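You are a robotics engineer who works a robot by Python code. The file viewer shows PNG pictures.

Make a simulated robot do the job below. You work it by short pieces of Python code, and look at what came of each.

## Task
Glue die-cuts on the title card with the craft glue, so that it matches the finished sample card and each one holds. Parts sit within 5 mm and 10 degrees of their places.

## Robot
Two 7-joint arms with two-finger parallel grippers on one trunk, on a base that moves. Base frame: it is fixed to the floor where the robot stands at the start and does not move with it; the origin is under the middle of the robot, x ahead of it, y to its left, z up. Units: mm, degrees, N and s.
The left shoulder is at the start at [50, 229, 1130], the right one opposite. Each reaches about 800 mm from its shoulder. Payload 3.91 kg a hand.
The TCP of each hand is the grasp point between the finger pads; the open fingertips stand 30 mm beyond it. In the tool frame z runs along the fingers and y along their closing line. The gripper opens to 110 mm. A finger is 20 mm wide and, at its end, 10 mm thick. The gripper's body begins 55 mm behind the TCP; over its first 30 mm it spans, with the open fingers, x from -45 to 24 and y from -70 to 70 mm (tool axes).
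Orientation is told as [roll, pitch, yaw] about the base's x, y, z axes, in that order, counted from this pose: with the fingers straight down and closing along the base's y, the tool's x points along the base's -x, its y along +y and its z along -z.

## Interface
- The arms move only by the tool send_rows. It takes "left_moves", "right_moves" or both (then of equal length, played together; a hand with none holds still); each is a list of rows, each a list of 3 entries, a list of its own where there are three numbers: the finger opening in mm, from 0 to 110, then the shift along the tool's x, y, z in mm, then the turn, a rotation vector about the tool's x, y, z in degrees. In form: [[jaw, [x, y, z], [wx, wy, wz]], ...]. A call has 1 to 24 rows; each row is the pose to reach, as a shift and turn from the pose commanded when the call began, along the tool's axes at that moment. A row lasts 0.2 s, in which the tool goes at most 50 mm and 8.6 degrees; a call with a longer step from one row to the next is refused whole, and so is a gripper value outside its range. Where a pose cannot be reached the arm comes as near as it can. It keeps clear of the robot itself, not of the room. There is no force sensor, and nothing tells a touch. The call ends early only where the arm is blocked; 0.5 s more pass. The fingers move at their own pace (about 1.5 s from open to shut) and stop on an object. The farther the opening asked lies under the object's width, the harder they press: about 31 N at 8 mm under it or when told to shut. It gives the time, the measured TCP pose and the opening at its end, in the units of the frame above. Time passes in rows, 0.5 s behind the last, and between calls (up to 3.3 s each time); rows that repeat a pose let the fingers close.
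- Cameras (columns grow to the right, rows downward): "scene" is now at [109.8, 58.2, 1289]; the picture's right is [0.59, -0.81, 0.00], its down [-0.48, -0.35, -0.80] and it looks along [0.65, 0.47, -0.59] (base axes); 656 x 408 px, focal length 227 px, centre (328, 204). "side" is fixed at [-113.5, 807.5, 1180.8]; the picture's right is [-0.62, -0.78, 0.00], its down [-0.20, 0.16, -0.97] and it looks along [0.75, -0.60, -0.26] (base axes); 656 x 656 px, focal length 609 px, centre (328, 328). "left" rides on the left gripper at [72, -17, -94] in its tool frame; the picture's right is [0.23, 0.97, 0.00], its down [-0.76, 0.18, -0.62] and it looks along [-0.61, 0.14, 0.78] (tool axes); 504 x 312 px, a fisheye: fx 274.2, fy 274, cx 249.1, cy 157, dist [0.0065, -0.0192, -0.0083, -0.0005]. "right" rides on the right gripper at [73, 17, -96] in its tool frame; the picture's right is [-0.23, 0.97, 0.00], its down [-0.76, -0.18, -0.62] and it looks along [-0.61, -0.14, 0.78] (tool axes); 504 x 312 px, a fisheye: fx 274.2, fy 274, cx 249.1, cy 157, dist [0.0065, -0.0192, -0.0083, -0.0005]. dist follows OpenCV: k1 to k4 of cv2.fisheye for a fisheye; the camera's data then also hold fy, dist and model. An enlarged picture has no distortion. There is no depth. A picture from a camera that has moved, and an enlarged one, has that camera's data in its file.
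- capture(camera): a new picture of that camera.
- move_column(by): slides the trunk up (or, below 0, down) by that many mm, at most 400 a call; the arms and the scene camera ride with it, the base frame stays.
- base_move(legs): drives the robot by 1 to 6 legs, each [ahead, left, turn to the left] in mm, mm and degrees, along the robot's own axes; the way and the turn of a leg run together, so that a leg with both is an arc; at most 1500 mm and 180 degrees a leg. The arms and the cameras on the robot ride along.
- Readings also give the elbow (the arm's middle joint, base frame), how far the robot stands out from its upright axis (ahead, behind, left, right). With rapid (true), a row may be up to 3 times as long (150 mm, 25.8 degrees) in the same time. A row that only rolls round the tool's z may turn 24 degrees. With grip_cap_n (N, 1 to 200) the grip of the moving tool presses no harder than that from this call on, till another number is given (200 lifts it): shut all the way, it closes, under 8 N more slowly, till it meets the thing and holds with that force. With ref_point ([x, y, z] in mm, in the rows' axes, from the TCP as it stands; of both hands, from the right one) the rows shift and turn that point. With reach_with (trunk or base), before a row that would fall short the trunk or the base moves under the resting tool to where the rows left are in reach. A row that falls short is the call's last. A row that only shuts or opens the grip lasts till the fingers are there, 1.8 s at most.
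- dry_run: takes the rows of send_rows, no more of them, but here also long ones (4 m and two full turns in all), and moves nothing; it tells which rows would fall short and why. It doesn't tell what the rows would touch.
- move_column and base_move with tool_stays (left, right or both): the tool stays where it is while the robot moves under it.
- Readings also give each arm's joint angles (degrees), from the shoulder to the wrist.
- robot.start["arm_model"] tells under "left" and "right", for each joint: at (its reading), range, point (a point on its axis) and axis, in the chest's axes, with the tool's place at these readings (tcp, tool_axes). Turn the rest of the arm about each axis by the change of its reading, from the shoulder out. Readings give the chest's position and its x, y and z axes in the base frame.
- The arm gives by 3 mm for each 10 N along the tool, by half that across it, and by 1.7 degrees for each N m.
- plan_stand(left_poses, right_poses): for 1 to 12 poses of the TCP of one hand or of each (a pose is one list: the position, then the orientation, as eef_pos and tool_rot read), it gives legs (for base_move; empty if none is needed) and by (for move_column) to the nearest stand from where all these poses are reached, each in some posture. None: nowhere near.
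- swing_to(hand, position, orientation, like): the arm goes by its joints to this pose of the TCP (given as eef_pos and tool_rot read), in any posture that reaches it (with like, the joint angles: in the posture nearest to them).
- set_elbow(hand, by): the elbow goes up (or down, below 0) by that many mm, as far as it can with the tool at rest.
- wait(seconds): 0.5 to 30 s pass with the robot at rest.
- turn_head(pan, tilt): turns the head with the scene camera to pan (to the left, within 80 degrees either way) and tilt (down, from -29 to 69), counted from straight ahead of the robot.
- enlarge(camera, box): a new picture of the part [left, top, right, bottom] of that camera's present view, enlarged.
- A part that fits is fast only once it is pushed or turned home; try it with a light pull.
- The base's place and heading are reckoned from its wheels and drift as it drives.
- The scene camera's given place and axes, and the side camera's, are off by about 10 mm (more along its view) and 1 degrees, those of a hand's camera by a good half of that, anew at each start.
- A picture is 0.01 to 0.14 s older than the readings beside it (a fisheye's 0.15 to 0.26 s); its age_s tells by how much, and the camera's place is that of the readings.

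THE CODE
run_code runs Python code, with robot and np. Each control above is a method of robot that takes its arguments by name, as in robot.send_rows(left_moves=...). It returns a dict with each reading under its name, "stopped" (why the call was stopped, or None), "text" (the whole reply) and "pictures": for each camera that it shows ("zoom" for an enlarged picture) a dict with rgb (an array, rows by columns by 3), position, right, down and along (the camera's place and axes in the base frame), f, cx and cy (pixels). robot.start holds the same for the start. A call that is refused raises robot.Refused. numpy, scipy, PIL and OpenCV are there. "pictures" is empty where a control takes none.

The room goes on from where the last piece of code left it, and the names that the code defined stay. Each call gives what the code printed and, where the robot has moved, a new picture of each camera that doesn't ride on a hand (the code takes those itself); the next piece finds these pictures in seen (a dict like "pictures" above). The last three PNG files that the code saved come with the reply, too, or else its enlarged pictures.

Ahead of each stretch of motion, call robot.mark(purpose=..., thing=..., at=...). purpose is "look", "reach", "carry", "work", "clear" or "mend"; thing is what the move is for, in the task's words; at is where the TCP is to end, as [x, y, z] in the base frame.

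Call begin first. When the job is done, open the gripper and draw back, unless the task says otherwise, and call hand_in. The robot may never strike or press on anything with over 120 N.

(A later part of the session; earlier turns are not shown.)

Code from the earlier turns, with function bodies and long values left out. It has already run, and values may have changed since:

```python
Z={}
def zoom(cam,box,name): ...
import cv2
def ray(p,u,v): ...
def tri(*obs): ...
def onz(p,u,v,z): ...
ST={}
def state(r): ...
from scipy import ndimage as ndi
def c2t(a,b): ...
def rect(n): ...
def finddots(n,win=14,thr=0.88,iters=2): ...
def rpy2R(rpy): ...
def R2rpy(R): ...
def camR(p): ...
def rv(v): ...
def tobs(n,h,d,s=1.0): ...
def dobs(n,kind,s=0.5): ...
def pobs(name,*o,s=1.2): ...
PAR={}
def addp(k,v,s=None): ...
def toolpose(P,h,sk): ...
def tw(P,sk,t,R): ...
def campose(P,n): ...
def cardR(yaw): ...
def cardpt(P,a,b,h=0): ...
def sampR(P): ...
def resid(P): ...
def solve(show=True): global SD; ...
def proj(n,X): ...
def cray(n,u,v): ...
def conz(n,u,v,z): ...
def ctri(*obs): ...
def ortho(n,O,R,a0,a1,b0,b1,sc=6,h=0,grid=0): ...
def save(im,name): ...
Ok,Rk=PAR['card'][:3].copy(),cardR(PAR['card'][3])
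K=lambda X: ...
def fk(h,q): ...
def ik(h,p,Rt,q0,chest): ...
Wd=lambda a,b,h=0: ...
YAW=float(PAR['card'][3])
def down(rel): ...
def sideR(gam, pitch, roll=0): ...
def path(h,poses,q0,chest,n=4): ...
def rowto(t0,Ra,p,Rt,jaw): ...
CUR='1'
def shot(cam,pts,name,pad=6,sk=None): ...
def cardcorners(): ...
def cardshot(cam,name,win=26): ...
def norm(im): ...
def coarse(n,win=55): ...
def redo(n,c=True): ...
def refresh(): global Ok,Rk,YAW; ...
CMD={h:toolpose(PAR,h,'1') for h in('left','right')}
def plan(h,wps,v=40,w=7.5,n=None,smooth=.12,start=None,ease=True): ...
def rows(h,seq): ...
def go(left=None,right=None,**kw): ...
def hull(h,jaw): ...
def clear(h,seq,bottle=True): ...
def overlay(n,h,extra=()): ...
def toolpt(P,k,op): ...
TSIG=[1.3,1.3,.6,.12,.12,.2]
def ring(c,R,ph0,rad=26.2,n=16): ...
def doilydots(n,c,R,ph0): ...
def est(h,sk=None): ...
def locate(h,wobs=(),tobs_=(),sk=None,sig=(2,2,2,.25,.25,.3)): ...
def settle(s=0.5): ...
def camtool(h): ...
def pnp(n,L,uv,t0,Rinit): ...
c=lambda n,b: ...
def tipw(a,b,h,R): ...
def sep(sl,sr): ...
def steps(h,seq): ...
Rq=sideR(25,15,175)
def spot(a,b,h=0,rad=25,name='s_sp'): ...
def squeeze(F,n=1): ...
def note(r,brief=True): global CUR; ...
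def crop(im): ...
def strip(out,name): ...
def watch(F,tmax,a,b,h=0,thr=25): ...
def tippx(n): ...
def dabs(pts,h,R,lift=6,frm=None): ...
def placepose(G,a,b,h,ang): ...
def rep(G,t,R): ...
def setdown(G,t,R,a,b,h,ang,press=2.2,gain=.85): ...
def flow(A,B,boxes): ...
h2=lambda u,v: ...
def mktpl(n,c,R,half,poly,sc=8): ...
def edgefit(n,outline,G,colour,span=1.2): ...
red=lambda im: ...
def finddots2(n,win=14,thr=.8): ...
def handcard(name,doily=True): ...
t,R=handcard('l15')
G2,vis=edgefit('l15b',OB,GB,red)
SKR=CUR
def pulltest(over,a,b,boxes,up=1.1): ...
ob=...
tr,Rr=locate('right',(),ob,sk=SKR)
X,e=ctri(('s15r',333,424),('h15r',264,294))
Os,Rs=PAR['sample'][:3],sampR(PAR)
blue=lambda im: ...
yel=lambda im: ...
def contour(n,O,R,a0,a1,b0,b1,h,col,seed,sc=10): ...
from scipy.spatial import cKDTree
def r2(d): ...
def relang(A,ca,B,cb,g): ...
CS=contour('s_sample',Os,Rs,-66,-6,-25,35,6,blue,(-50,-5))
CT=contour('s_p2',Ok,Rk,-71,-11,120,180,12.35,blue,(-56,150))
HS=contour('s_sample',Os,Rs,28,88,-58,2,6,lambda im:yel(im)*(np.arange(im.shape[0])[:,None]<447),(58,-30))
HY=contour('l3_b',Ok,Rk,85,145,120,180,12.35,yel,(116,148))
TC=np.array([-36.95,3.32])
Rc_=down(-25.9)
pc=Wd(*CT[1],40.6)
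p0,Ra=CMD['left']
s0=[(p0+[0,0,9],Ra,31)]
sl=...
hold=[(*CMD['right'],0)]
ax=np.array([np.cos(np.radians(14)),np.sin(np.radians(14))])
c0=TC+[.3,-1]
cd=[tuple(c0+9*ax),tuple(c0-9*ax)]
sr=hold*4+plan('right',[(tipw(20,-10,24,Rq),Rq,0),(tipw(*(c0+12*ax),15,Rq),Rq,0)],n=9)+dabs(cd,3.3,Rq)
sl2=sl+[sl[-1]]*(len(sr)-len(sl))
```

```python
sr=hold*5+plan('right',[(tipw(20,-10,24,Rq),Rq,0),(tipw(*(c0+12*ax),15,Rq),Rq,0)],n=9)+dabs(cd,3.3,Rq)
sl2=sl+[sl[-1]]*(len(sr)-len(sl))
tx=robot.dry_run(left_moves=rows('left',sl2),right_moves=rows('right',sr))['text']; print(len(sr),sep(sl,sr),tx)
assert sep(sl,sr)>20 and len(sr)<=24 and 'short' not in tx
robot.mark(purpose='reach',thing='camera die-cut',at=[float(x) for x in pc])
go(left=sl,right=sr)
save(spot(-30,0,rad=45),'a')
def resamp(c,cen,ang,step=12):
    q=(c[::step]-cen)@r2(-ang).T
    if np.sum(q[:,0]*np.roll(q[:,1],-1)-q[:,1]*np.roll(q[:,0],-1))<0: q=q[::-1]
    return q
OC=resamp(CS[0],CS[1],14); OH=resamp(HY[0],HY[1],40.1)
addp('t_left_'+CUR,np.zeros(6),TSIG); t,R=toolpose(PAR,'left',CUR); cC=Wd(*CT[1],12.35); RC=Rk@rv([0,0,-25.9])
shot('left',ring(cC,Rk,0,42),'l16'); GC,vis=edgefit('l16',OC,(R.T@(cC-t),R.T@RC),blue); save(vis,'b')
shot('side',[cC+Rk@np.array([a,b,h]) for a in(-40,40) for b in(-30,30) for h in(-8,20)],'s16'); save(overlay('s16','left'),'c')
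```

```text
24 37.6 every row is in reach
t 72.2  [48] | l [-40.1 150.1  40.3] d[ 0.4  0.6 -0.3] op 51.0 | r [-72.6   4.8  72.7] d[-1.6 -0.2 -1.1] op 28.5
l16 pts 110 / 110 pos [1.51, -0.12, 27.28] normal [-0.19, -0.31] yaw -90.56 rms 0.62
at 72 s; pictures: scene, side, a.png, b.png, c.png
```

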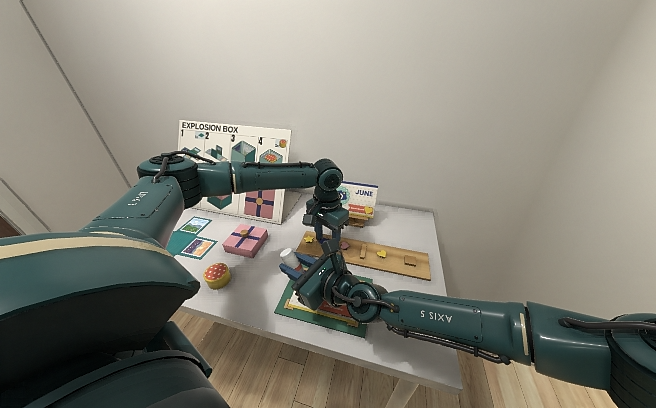

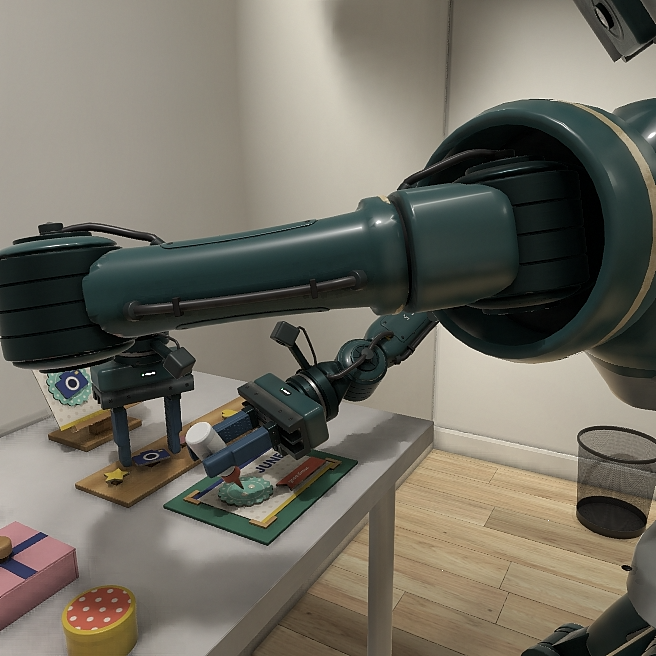

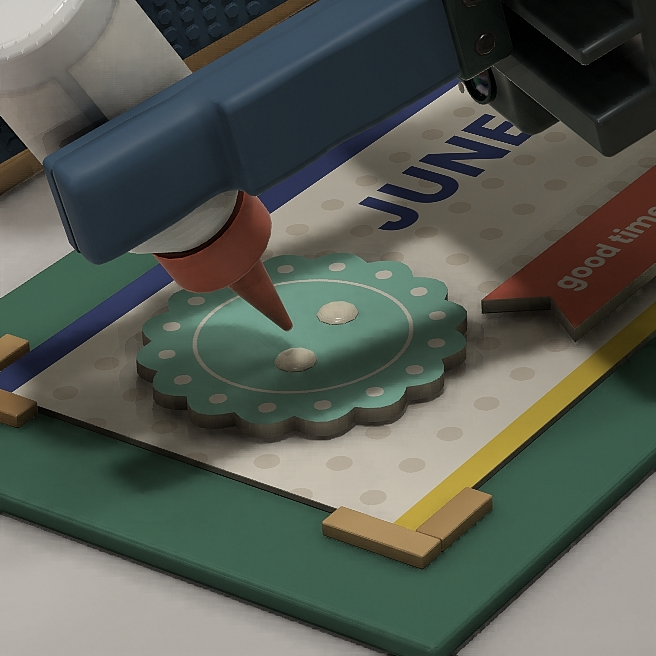

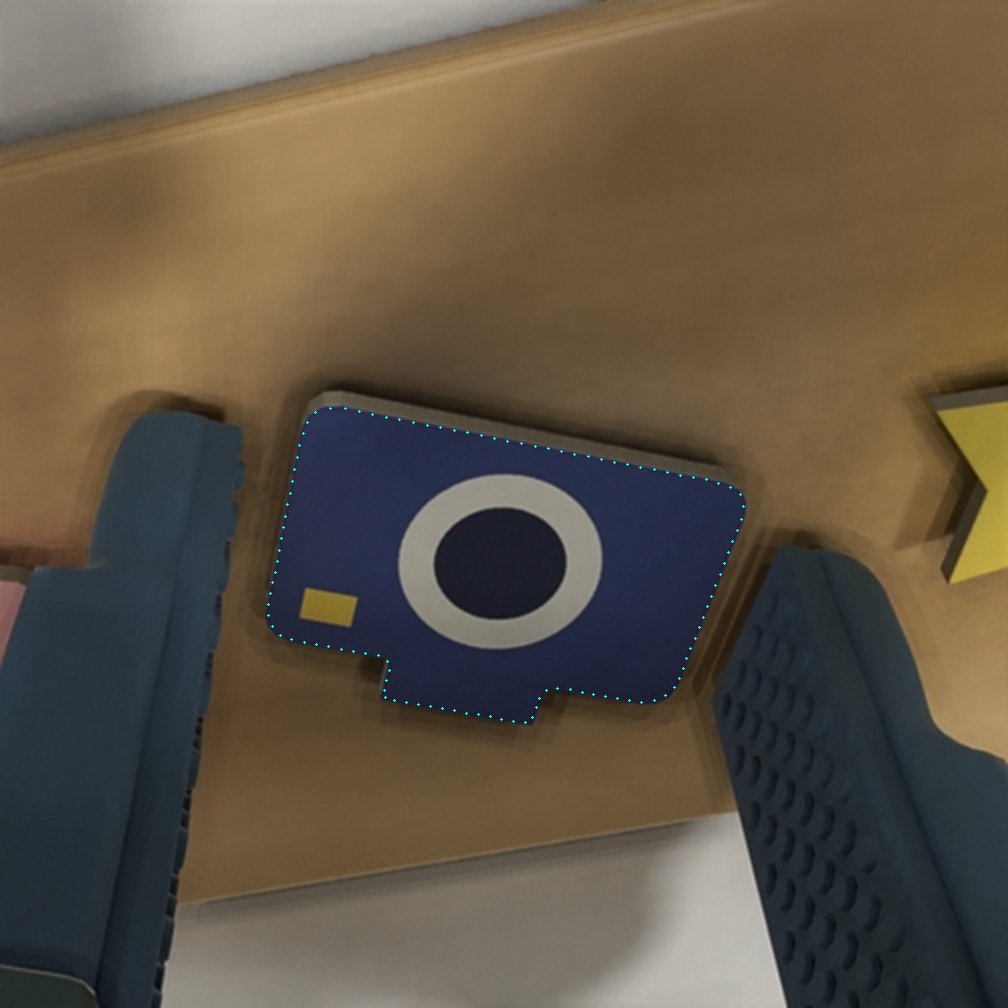

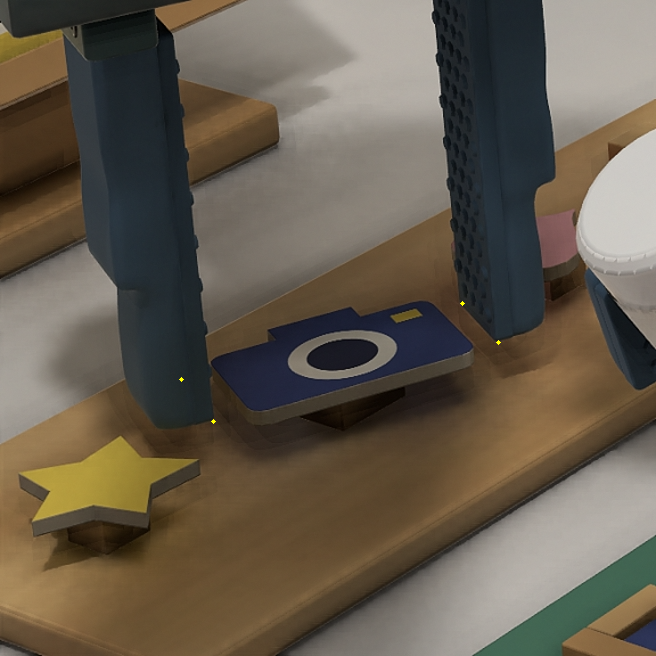

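```python
for uv in[(296,360),(338,313)]: print('dot',K(conz('s_sp',*uv,Ok[2]+3.4)))
go(left=[(pc,Rc_,0)],grip_cap_n=10)
shot('left',ring(cC,Rk,0,42),'l17'); GC,vis=edgefit('l17',OC,GC,blue)
print(ST[CUR]['left_opening']); assert 39<ST[CUR]['left_opening']<44 and 26.5<GC[0][2]<29
# depth from the outline is about 0.7 mm short of what readings and side view give: move along the line of sight
oc=camtool('left')[0]
def atdepth(G,z): return (oc+(G[0]-oc)*(z-oc[2])/(G[0][2]-oc[2]),G[1])
GC=atdepth(GC,GC[0][2]+.7); print(GC[0])
pP,RP_=placepose(GC,*TC,6,14); print(K(pP),R2rpy(RP_)[2]-YAW)
p0,Ra=CMD['left']
sr=plan('right',[(tipw(-10,-8,26,Rq),Rq,0),(tipw(160,-30,28,Rq),Rq,0)],n=8)
s1=[(p0,Ra,0),(p0+[0,0,6],Ra,0),(p0+[0,0,18],Ra,0)]
s2=plan('left',[(p0+Rk@np.array([0,-15,26]),down(-23),0),(pP+Rk@np.array([0,12,28]),down(11),0),(pP+[0,0,14],RP_,0)],n=9,start=s1[-1],smooth=.06)
sl=s1+s2+[(pP+[0,0,9],RP_,0)]
tx=robot.dry_run(left_moves=rows('left',sl),right_moves=rows('right',sr+[sr[-1]]*(len(sl)-len(sr))))['text']
print(sep(sl,sr),steps('right',sr),steps('left',sl),tx)
assert sep(sl,sr)>20 and 'short' not in tx
robot.mark(purpose='carry',thing='camera die-cut',at=[float(x) for x in pP])
go(left=sl,right=sr); settle()
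t,R=handcard('l18')
shot('left',ring(t+R@GC[0],Rk,0,42),'l18b'); G2,vis=edgefit('l18b',OC,GC,blue); GC=atdepth(G2,G2[0][2]+.7); rep(GC,t,R)
save(Z['l18']['rgb'],'a'); save(spot(-30,0,rad=45),'b')
```

```text
dot [-44.2  -0.2   3.4]
dot [-26.2   3.3   3.4]
t 73.2  [49] | l [-40.2 150.1  40.3] d[ 0.3  0.6 -0.3] op 41.7 | r [-70.6   5.4  72.6] d[ 0.4  0.5 -1.2] op 28.5
l17 pts 95 / 110 pos [2.18, -0.63, 26.63] normal [-0.55, 0.03] yaw -86.93 rms 1.49
41.7
[ 1.8 -0.5 27.3]
[-37.9   4.9  33.3] 17.067395981228
42.4 (np.float64(30.1), np.float64(0.0)) (np.float64(19.6), np.float64(5.41)) every row is in reach
t 76.2  [50] | l [-38.7   4.5  42.4] d[-0.8 -0.3  0.1] op 41.1 | r [132.4 -26.8  91. ] d[-2.  -1.7  0.5] op 28.5
t 76.7  [51] | l [-38.8   4.6  42.5] d[-0.9 -0.3  0.2] op 41.1 | r [132.4 -26.8  91. ] d[-2.  -1.7  0.5] op 28.5
31 card dots 10 doily dots
rms 0.58 sd [0.14, 0.15, 0.18, 0.16, 0.18, 0.07]
left est [-38.68, 5.37, 42.3] est-cmd [0.2, 0.88, -0.02] [-0.14, 0.49, -0.56]
31 card dots 10 doily dots
rms 0.58 sd [0.14, 0.15, 0.18, 0.16, 0.18, 0.07]
left est [-38.68, 5.37, 42.3] est-cmd [0.2, 0.88, -0.02] [-0.14, 0.49, -0.56]
l18b pts 99 / 110 pos [2.12, -0.41, 27.05] normal [-0.46, -0.06] yaw -87.44 rms 1.44
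piece at [-37.97, 3.56, 14.57] angle 13.95 tilt [-0.03, 0.97]
at 77 s; pictures: scene, side, a.png, b.png
```

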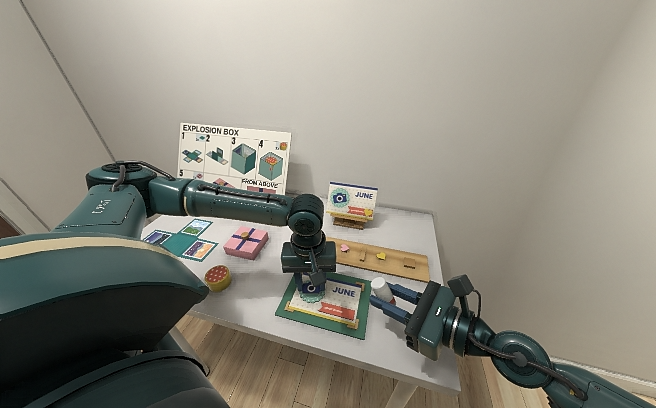

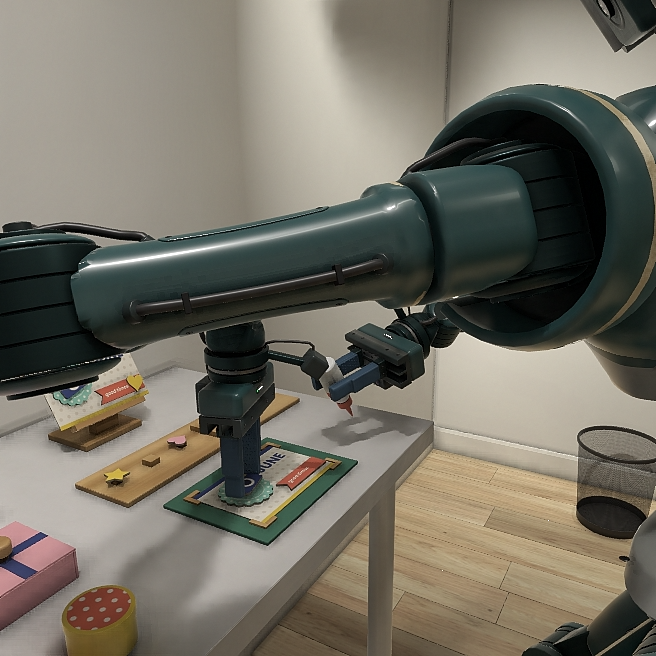

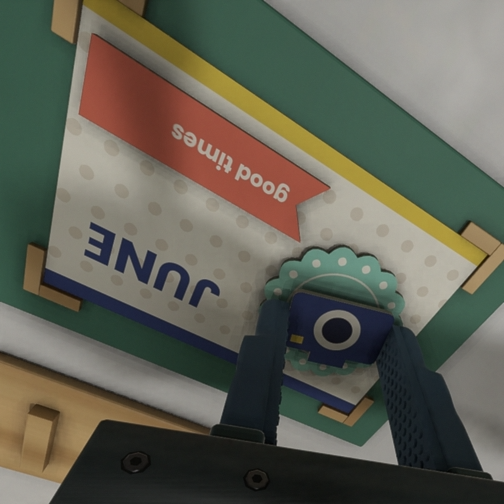

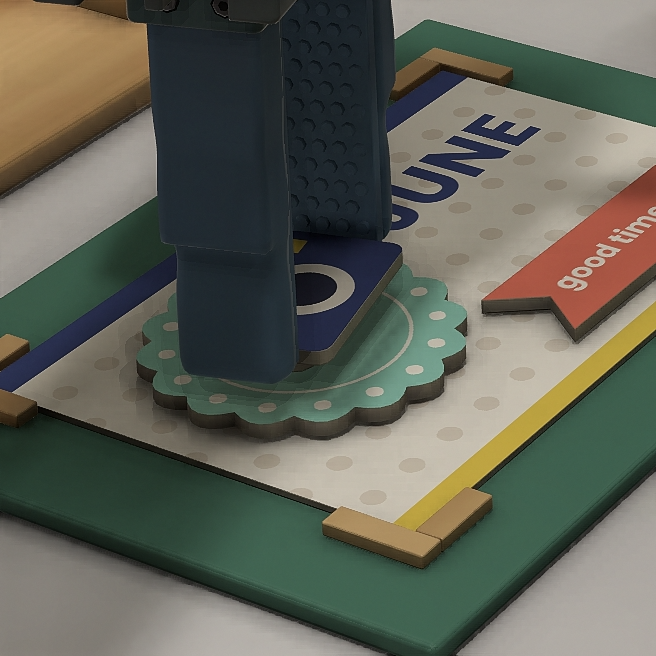

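```python
def blobs(im,sc,a0,b1):
    f=im.astype(np.float32); L=cv2.GaussianBlur(f[...,0],(0,0),1.2); cy,cx=np.array(L.shape)//2
    r_=int(9*sc); th=.5*(np.percentile(L[cy-r_:cy+r_,cx-r_:cx+r_],85)+np.percentile(L[cy-r_:cy+r_,cx-r_:cx+r_],30))
    lab,k=ndi.label(L>th); best=None
    for i in range(1,k+1):
        m=ndi.binary_fill_holes(lab==i)
        if m[cy,cx] and m.sum()<500*sc*sc: best=m
    y,x=np.nonzero(best); lens=np.array([a0+x.mean()/sc,b1-y.mean()/sc]); rad=np.sqrt(len(x)/np.pi)/sc
    Y=cv2.GaussianBlur(yel(f),(0,0),1.2); yy_,xx_=np.mgrid[:Y.shape[0],:Y.shape[1]]; dd=np.hypot(xx_-x.mean(),yy_-y.mean())/sc; Y[(dd>22)|(dd<12)]=0
    y,x=np.nonzero(Y>.5*Y.max()); fl=np.array([a0+x.mean()/sc,b1-y.mean()/sc])
    return lens,rad,np.linalg.norm(fl-lens),np.degrees(np.arctan2(*(fl-lens)[::-1]))
print('sample',blobs(ortho('s_sample',Os,Rs,-67,-7,-27,33,10,6),10,-67,33))
print('sample h',blobs(ortho('h_sample',Os,Rs,-67,-7,-27,33,10,6),10,-67,33))
for hh in(14,14.5,15):
    im=ortho('l18b',Ok,Rk,-67,-7,-27,33,10,hh); b_=blobs(im,10,-67,33); print(hh,b_[0].round(2).tolist(),np.round(b_[1:],2).tolist())
save(np.concatenate([ortho('s_sample',Os,Rs,-67,-7,-27,33,9,6,10),ortho('l18b',Ok,Rk,-67,-7,-27,33,9,14.3,10)],1),'a')
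```

```text
sample (array([-36.6,   2.3]), np.float64(9.690767034698737), np.float64(17.223636858516727), np.float64(43.561242740428845))
sample h (array([-36.9,   2.2]), np.float64(9.693558603601414), np.float64(17.242147922091636), np.float64(43.584609035060545))
14 [-37.83, 2.76] [9.66, 17.26, 43.52]
14.5 [-37.65, 2.52] [9.62, 17.2, 43.51]
15 [-37.46, 2.28] [9.59, 17.13, 43.5]
at 77 s; pictures: a.png
```

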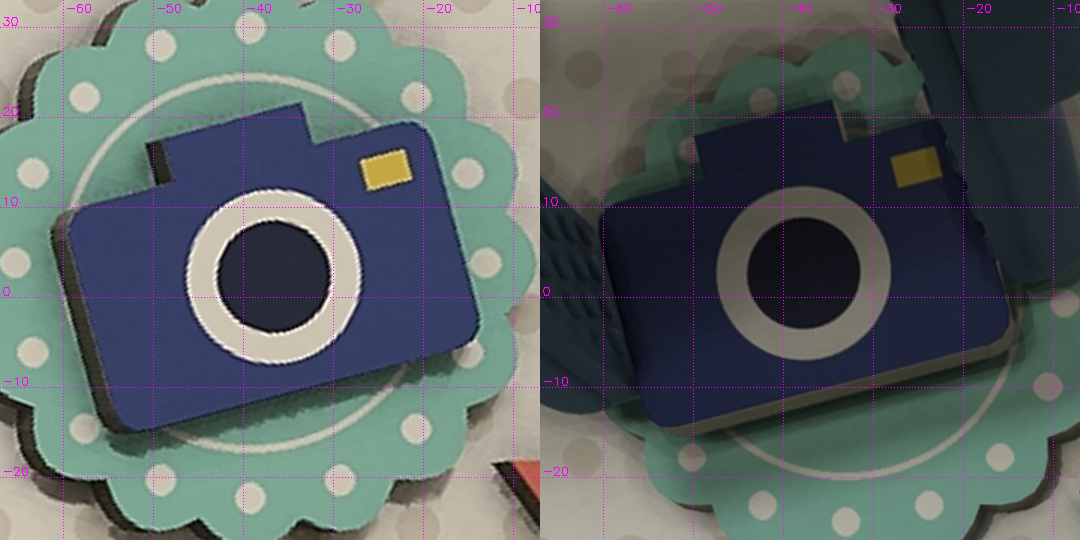

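```python
GC=atdepth(GC,28.0); rep(GC,t,R)
sq=setdown(GC,t,R,*TC,6.1,14,press=3.0)
robot.mark(purpose='work',thing='camera die-cut',at=[float(x) for x in pP])
go(left=sq); settle(3.5)
t,R=handcard('l19')
shot('left',ring(t+R@GC[0],Rk,0,42),'l19b'); im=ortho('l19b',Ok,Rk,-67,-7,-27,33,10,6.1); b_=blobs(im,10,-67,33); print(b_[0].round(2).tolist(),np.round(b_[1:],2).tolist())
save(spot(-30,0,rad=45),'b')
```

```text
piece at [-38.06, 3.68, 14.32] angle 13.95 tilt [-0.03, 0.97]
t 78.1  [52] | l [-38.5   6.1  34.3] d[-1.5  1.5  3.2] op 41.1 | r [132.3 -27.3  91.3] d[-2.1 -2.2  0.8] op 28.5
t 81.6  [53] | l [-38.5   6.3  34.3] d[-1.5  1.7  3.2] op 41.1 | r [132.4 -27.2  91.2] d[-2.  -2.   0.7] op 28.5
30 card dots 11 doily dots
rms 0.51 sd [0.12, 0.13, 0.17, 0.15, 0.18, 0.07]
left est [-37.69, 5.42, 34.02] est-cmd [0.55, 0.96, 2.91] [-0.07, 0.43, -0.68]
30 card dots 11 doily dots
rms 0.52 sd [0.12, 0.13, 0.17, 0.15, 0.18, 0.07]
left est [-37.69, 5.42, 34.02] est-cmd [0.56, 0.96, 2.91] [-0.07, 0.43, -0.68]
[-36.87, 2.79] [9.67, 17.28, 43.89]
at 82 s; pictures: scene, side, b.png
```

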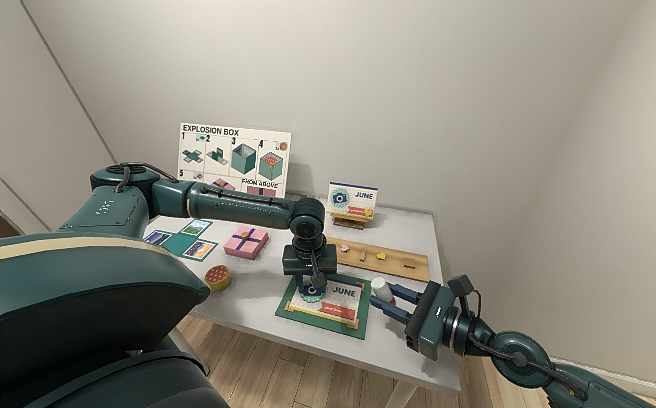

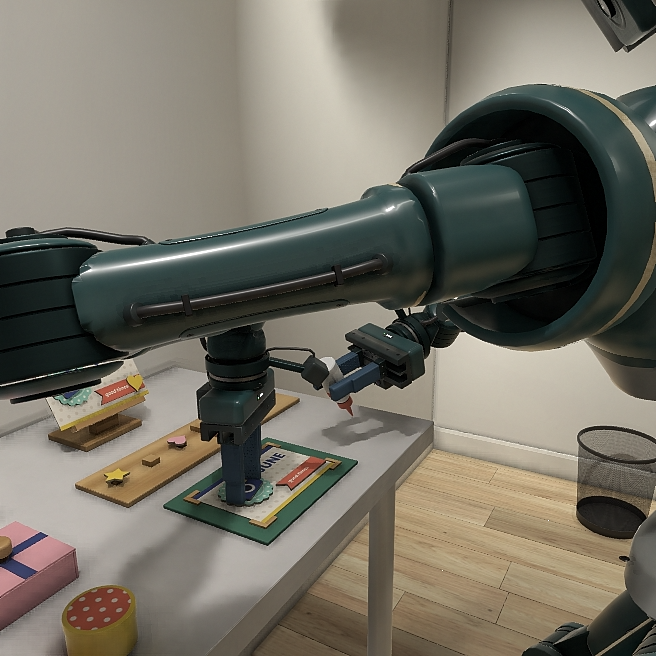

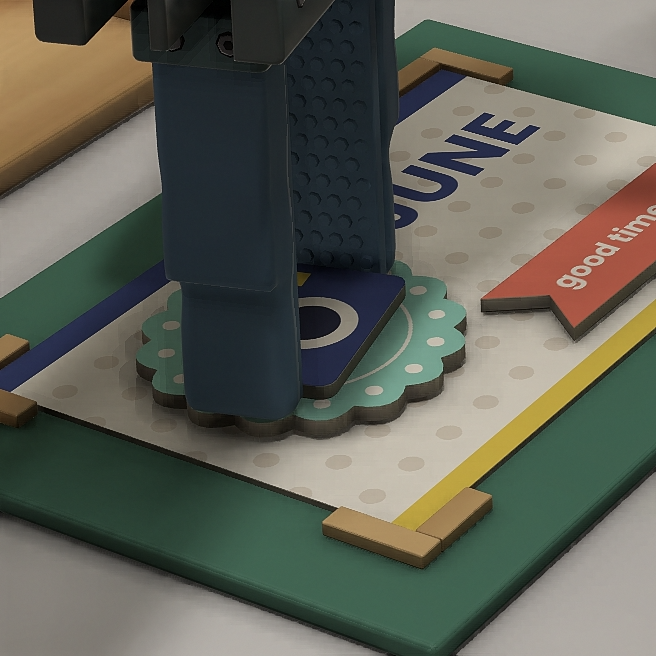

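```python
A,B=pulltest(2.9,-30,0,{'camera':(Wd(-30,-4,6),40),'JUNE':(Wd(35,22,0),50),'banner':(Wd(10,-29,3),50),'doily':(Wd(-25,-20,3),35),'bracket':(Wd(-76,-52,1),60)},up=1.0)
save(B,'b')
```

```text
t 82.4  [54] | l [-38.    6.1  34.9] d[-1.   1.5 -0.1] op 41.2 | r [132.4 -26.8  91.2] d[-2.  -1.6  0.7] op 28.5
t 82.9  [55] | l [-38.    6.2  35.2] d[-1.   1.6  0.2] op 41.2 | r [132.4 -26.8  91.2] d[-2.  -1.6  0.7] op 28.5
camera -0.1 -5.5 (0.89)
JUNE -0.1 -0.3 (1.08)
banner -0.1 -0.3 (0.94)
doily 0.3 -0.6 (0.93)
bracket -0.0 -0.1 (0.99)
at 83 s; pictures: scene, side, b.png
```

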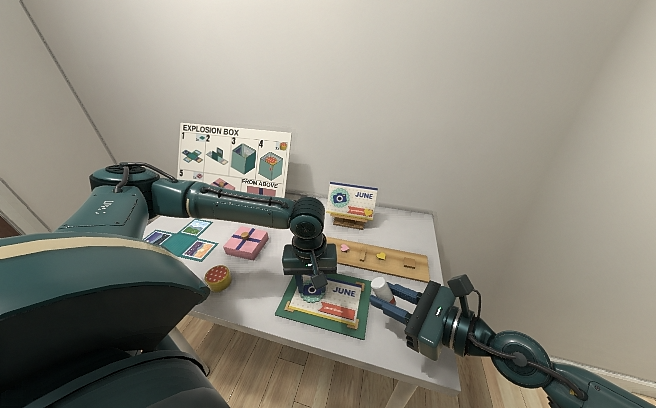

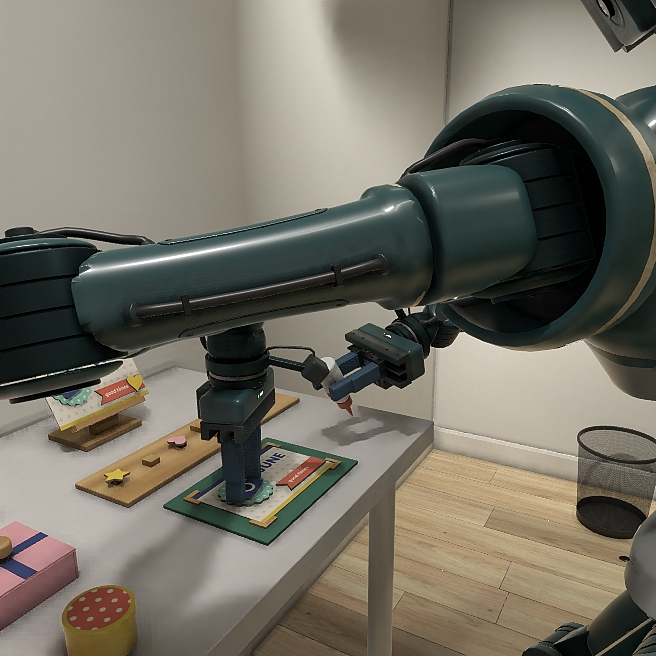

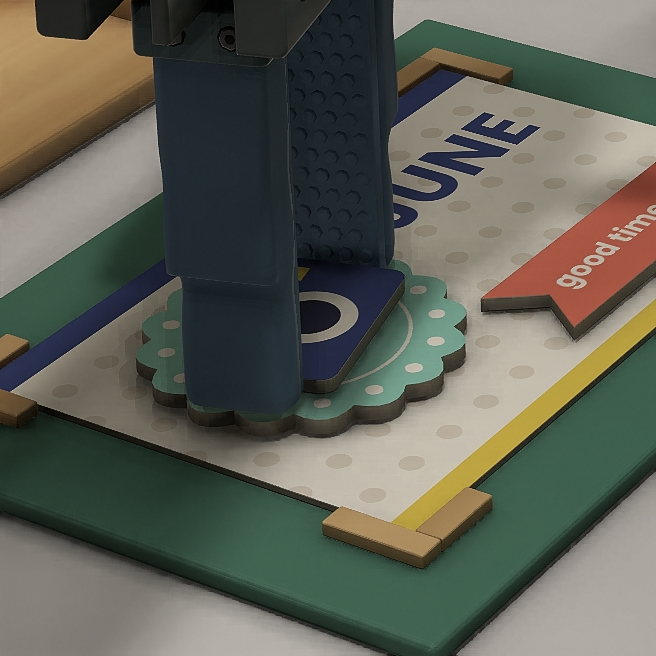

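```python
for n,ln in(('s_pre','l19b'),):
    ims=[]
    for hh in(5.5,6.1,6.7,7.3):
        a=ortho(n,Ok,Rk,-62,-12,-22,28,6,hh); b=ortho(ln,Ok,Rk,-62,-12,-22,28,6,hh)
        ga=a.astype(np.float32).mean(2); gb=b.astype(np.float32).mean(2)
        ims.append(np.clip(np.stack([ga/ga.mean()*80,gb/gb.mean()*80,gb/gb.mean()*80],2),0,255).astype(np.uint8))
    save(cv2.resize(np.concatenate([np.concatenate(ims[:2],1),np.concatenate(ims[2:],1)],0),None,fx=1.7,fy=1.7,interpolation=cv2.INTER_CUBIC),'a')
c=lambda n,b,k=4:cv2.resize(np.clip(Z[n]['rgb'][b[1]:b[3],b[0]:b[2]].astype(float)*1.9,0,255).astype(np.uint8),None,fx=k,fy=k,interpolation=cv2.INTER_CUBIC)
save(np.concatenate([c('s_pre',(170,330,430,440)),c('s_pull',(170,330,430,440))],0),'b')
save(np.concatenate([c('s_pre',(270,220,450,330),5),c('s_pull',(270,220,450,330),5)],0),'c')
```

```text
at 83 s; pictures: a.png, b.png, c.png
```

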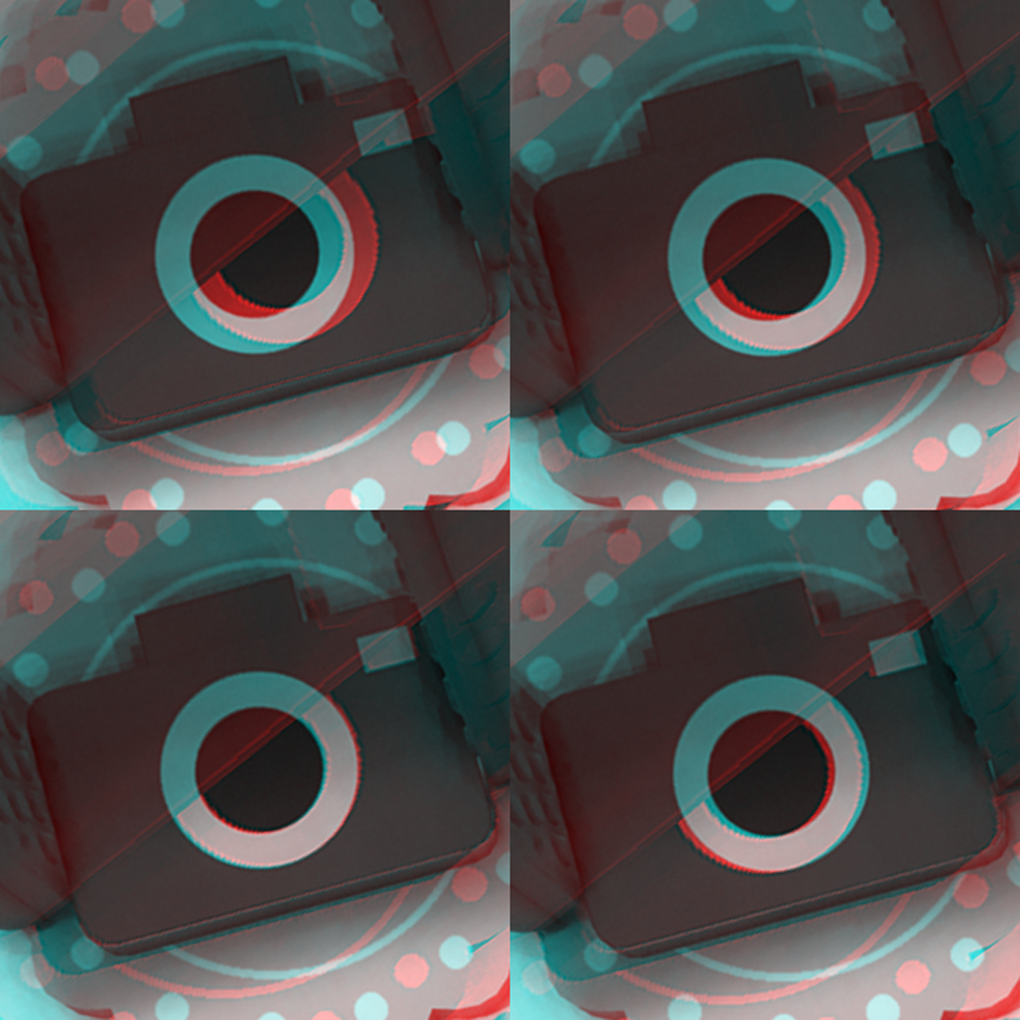

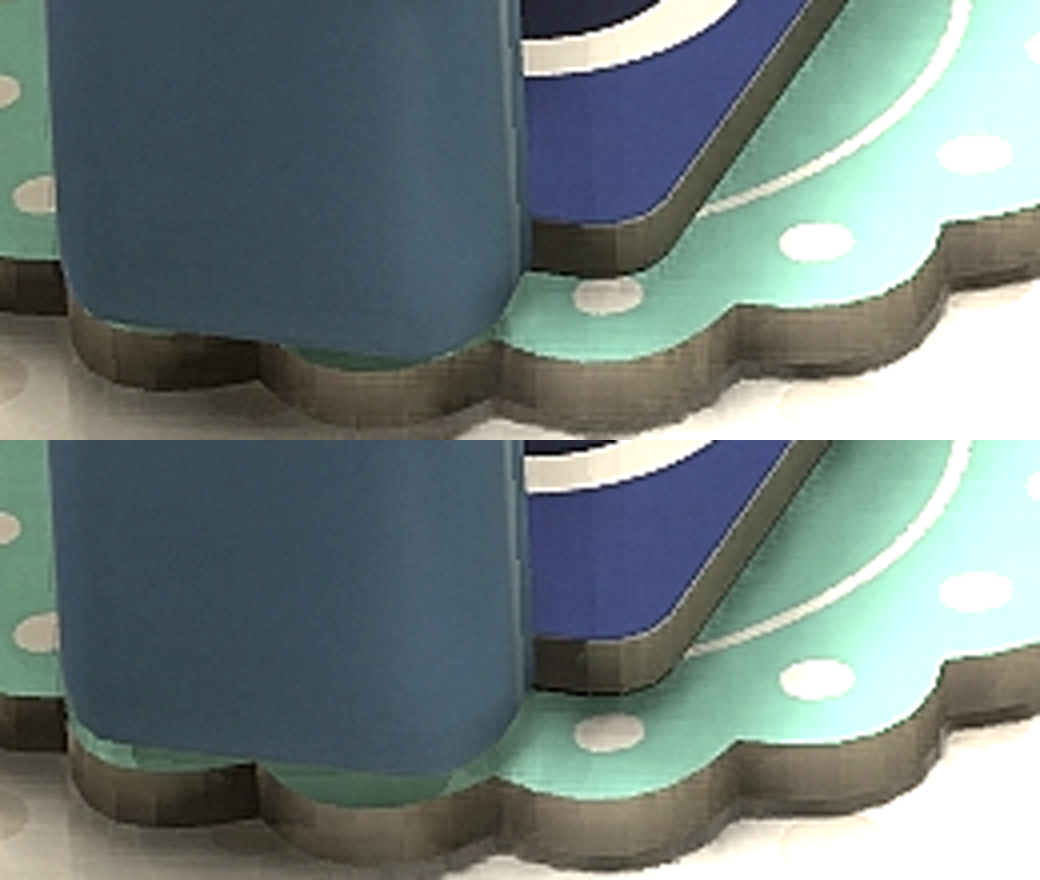

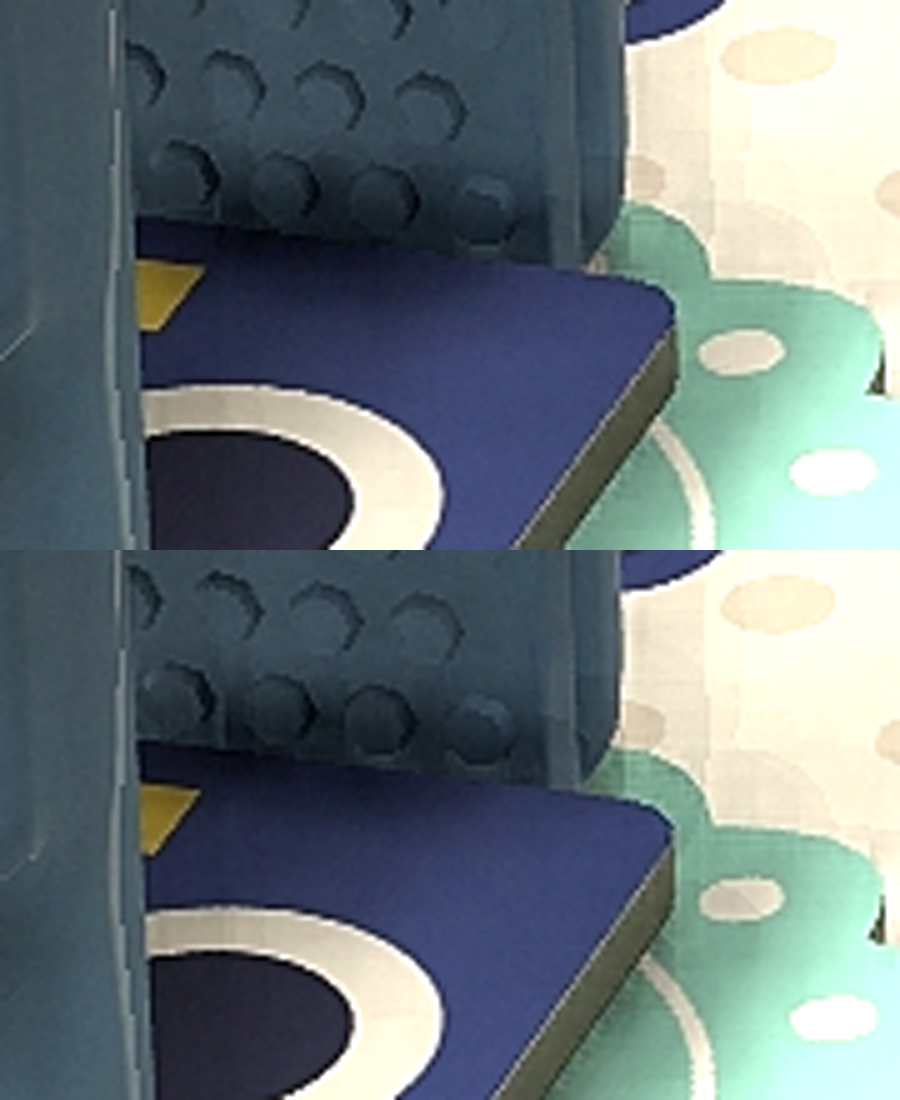

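```python
p0,Ra=CMD['left']
robot.mark(purpose='mend',thing='camera die-cut',at=[float(x) for x in p0])
go(left=[(p0-[0,0,1],Ra,0),(p0-[0,0,1],Ra,0),(p0-[0,0,1],Ra,47)])
go(left=[(p0-[0,0,.2],Ra,47),(p0-[0,0,.2],Ra,47),(p0-[0,0,.2],Ra,47),(p0-[0,0,.2],Ra,0)],grip_cap_n=10)
def camcheck(tag):
    t,R=handcard('l'+tag); shot('left',ring(Wd(*TC,6),Rk,0,42),'l'+tag+'b'); spot(-30,0,rad=45,name='s'+tag)
    def match(hs,half,cen,mask):
        sc=[]
        for hh in hs:
            a,b=[ortho(n,Ok,Rk,cen[0]-half,cen[0]+half,cen[1]-half,cen[1]+half,6,hh).astype(np.float32).mean(2) for n in('s'+tag,'l'+tag+'b')]
            a,b=[cv2.GaussianBlur(x,(0,0),2)/cv2.GaussianBlur(x,(0,0),14) for x in(a,b)]
            y,x=np.mgrid[:a.shape[0],:a.shape[1]]; m=mask(x/6-half,half-y/6); sc.append(np.corrcoef(a[m],b[m])[0,1])
        return round(float(hs[np.argmax(sc)]),2),round(max(sc),2)
    print('camera top',match(np.arange(4.5,9,.1),14,(-36.7,2.5),lambda x,y:(np.hypot(x,y)<12)&(y<.6*x-1)),'doily top',match(np.arange(1.5,5,.1),14,(-26,-17),lambda x,y:(np.hypot(x-10.7*-1,y-21.5)<29)&(np.hypot(x+10.7,y-21.5)>23)))
    b_=blobs(ortho('l'+tag+'b',Ok,Rk,-67,-7,-27,33,10,6.1),10,-67,33); print(b_[0].round(2).tolist(),np.round(b_[1:],2).tolist())
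camcheck('20'); save(Z['s20']['rgb'],'b')
```

```text
t 83.9  [56] | l [-37.8   7.   34. ] d[-0.8  2.4  0. ] op 46.4 | r [132.4 -26.8  91. ] d[-2.  -1.7  0.5] op 28.5
t 85.4  [57] | l [-37.8   7.   34. ] d[-0.8  2.4 -0.8] op 41.0 | r [132.4 -26.8  91. ] d[-2.  -1.7  0.5] op 28.5
31 card dots 11 doily dots
rms 0.54 sd [0.12, 0.13, 0.17, 0.15, 0.18, 0.07]
left est [-37.61, 5.38, 34.13] est-cmd [0.55, 0.87, -0.68] [-0.05, 0.38, -0.21]
31 card dots 11 doily dots
rms 0.54 sd [0.12, 0.13, 0.17, 0.15, 0.18, 0.07]
left est [-37.61, 5.38, 34.13] est-cmd [0.55, 0.87, -0.68] [-0.05, 0.37, -0.21]
camera top (8.1, np.float64(0.99)) doily top (4.2, np.float64(0.96))
[-37.26, 3.43] [9.76, 17.46, 44.41]
at 85 s; pictures: scene, side, b.png
```

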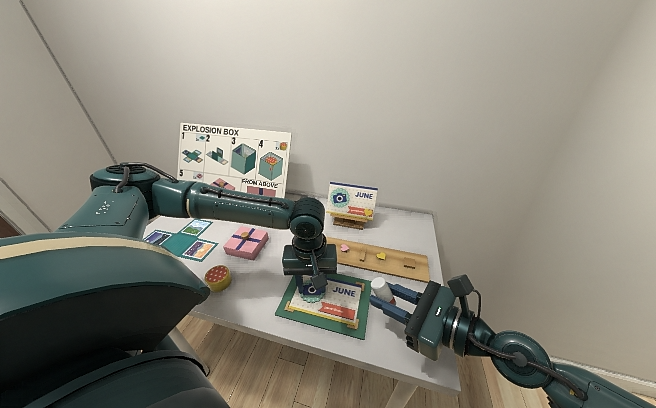

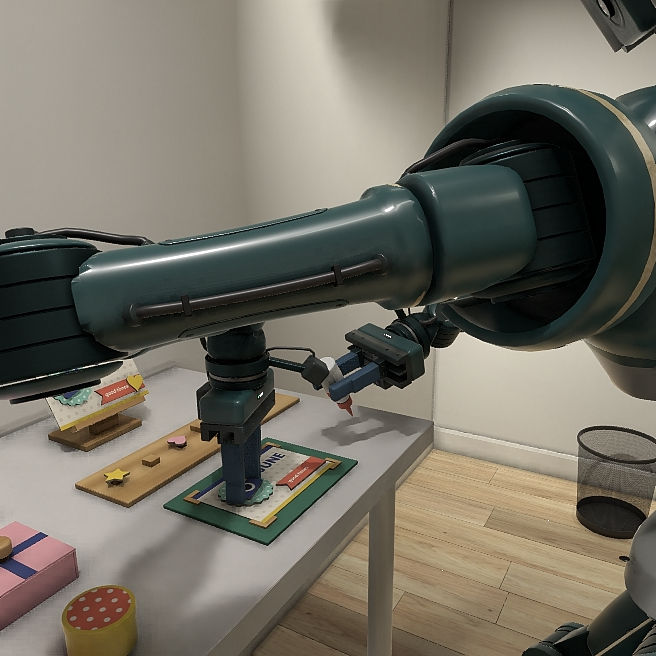

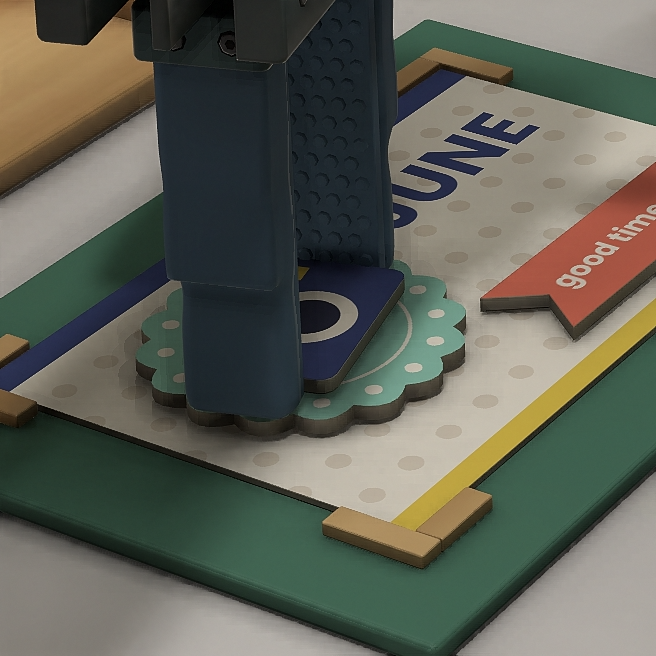

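```python
p0,Ra=CMD['left']
robot.mark(purpose='mend',thing='camera die-cut',at=[float(x) for x in p0+[0,0,12]])
go(left=[(p0,Ra,48),(p0+[0,0,5],Ra,48),(p0+[0,0,12],Ra,48)]); settle()
camcheck('21'); save(spot(-37,3,3,rad=24,name='s21z'),'a')
flow(Z['s20']['rgb'],Z['s21']['rgb'],{'camera':(300,290,390,350),'JUNE':(400,110,540,220),'banner':(470,250,640,340)})
save(Z['l21b']['rgb'],'b')
```

```text
t 86.6  [58] | l [-37.2   7.5  46.1] d[-0.2  2.9 -0.7] op 48.4 | r [132.4 -26.8  91. ] d[-2.  -1.7  0.5] op 28.5
t 87.1  [59] | l [-37.2   7.4  45.8] d[-0.2  2.8 -1. ] op 48.4 | r [132.4 -26.8  91. ] d[-2.  -1.7  0.5] op 28.5
30 card dots 14 doily dots
rms 0.48 sd [0.15, 0.16, 0.17, 0.16, 0.18, 0.07]
left est [-38.14, 6.36, 46.79] est-cmd [1.27, 1.72, -0.02] [-0.1, 0.36, -0.2]
30 card dots 14 doily dots
rms 0.47 sd [0.15, 0.16, 0.17, 0.16, 0.18, 0.07]
left est [-38.15, 6.36, 46.79] est-cmd [1.27, 1.73, -0.02] [-0.1, 0.35, -0.2]
camera top (8.1, np.float64(0.98)) doily top (4.2, np.float64(0.94))
[-37.19, 3.27] [9.74, 17.43, 44.34]
camera -0.1 -0.0 (0.98)
JUNE -0.0 0.0 (1.00)
banner 0.0 0.0 (1.00)
at 87 s; pictures: scene, side, a.png, b.png
```

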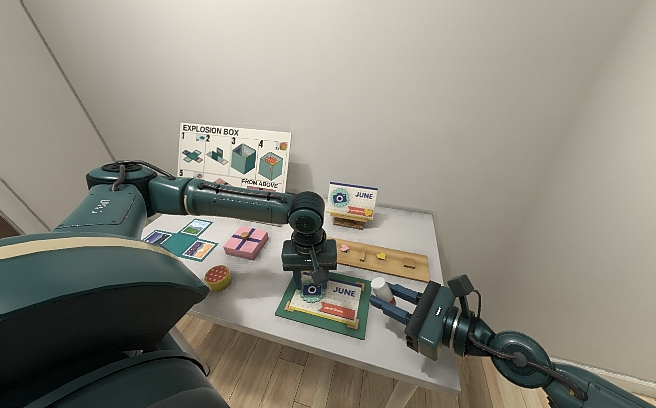

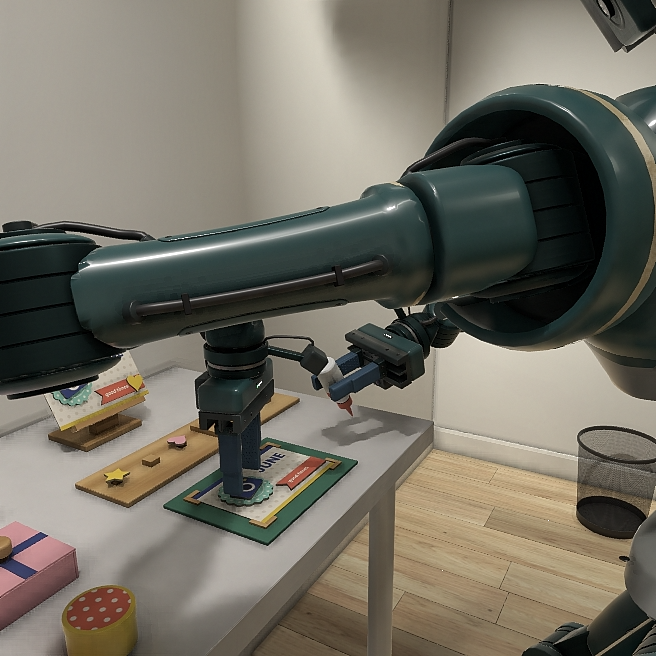

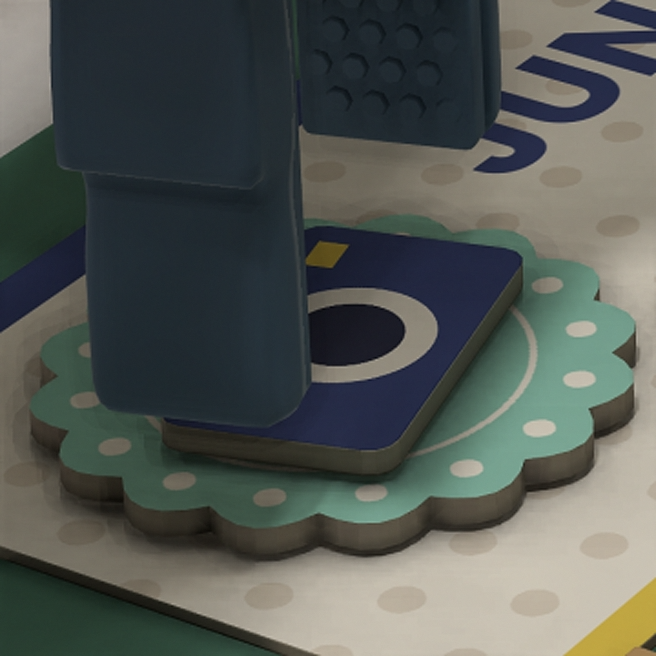

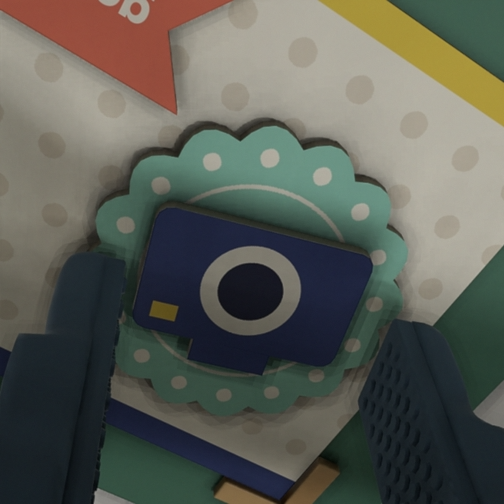

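```python
cs=np.r_[cardcorners(),cardcorners()+[0,0,8]]
shot('side',cs,'s22'); shot('scene',cs,'h22'); addp('h_'+CUR,np.zeros(6),[1.5,1.5,.5,.05,.05,.1])
def match2(n1,n2,cen,half,hs,mask=None):
    sc=[]
    for hh in hs:
        a,b=[ortho(n,Ok,Rk,cen[0]-half[0],cen[0]+half[0],cen[1]-half[1],cen[1]+half[1],6,hh).astype(np.float32).mean(2) for n in(n1,n2)]
        a,b=[cv2.GaussianBlur(x,(0,0),2)/cv2.GaussianBlur(x,(0,0),14) for x in(a,b)]
        y,x=np.mgrid[:a.shape[0],:a.shape[1]]; m=mask(cen[0]+x/6-half[0],cen[1]+half[1]-y/6) if mask else x>=0; sc.append(np.corrcoef(a[m],b[m])[0,1])
    return round(float(hs[np.argmax(sc)]),2),round(float(max(sc)),2)
hs=lambda c:np.arange(c-2,c+3,.1)
for n1,n2 in(('s22','l21'),):
    print('card JUNE',match2(n1,n2,(45,22),(20,10),hs(0)))
    print('card near left',match2(n1,n2,(-45,-37),(25,5),hs(0)))
    print('card right of doily',match2(n1,n2,(15,-5),(12,8),hs(0)))
    print('banner text',match2(n1,n2,(24,-29),(20,6),hs(3)))
    print('doily near',match2(n1,n2,(-30,-17),(22,10),hs(3),lambda x,y:(np.hypot(x+36.7,y-4.5)<29)&(np.hypot(x+36.7,y-4.5)>23.5)))
    print('camera',match2(n1,n2,(-36.7,2.5),(13,13),hs(7),lambda x,y:(np.hypot(x+36.7,y-2.5)<12)&(y-2.5<.6*(x+36.7)+2)))
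save(Z['s22']['rgb'],'a')
c=lambda n,b,k=3:cv2.resize(np.clip(Z[n]['rgb'][b[1]:b[3],b[0]:b[2]].astype(float)*1.9,0,255).astype(np.uint8),None,fx=k,fy=k,interpolation=cv2.INTER_CUBIC)
save(c('s21z',(130,360,530,580),2.6),'b')
```

```text
card JUNE (0.4, 0.96)
card near left (0.3, 0.98)
card right of doily (0.4, 0.93)
banner text (4.0, 0.98)
doily near (4.2, 0.94)
camera (8.2, 0.99)
at 87 s; pictures: a.png, b.png
```

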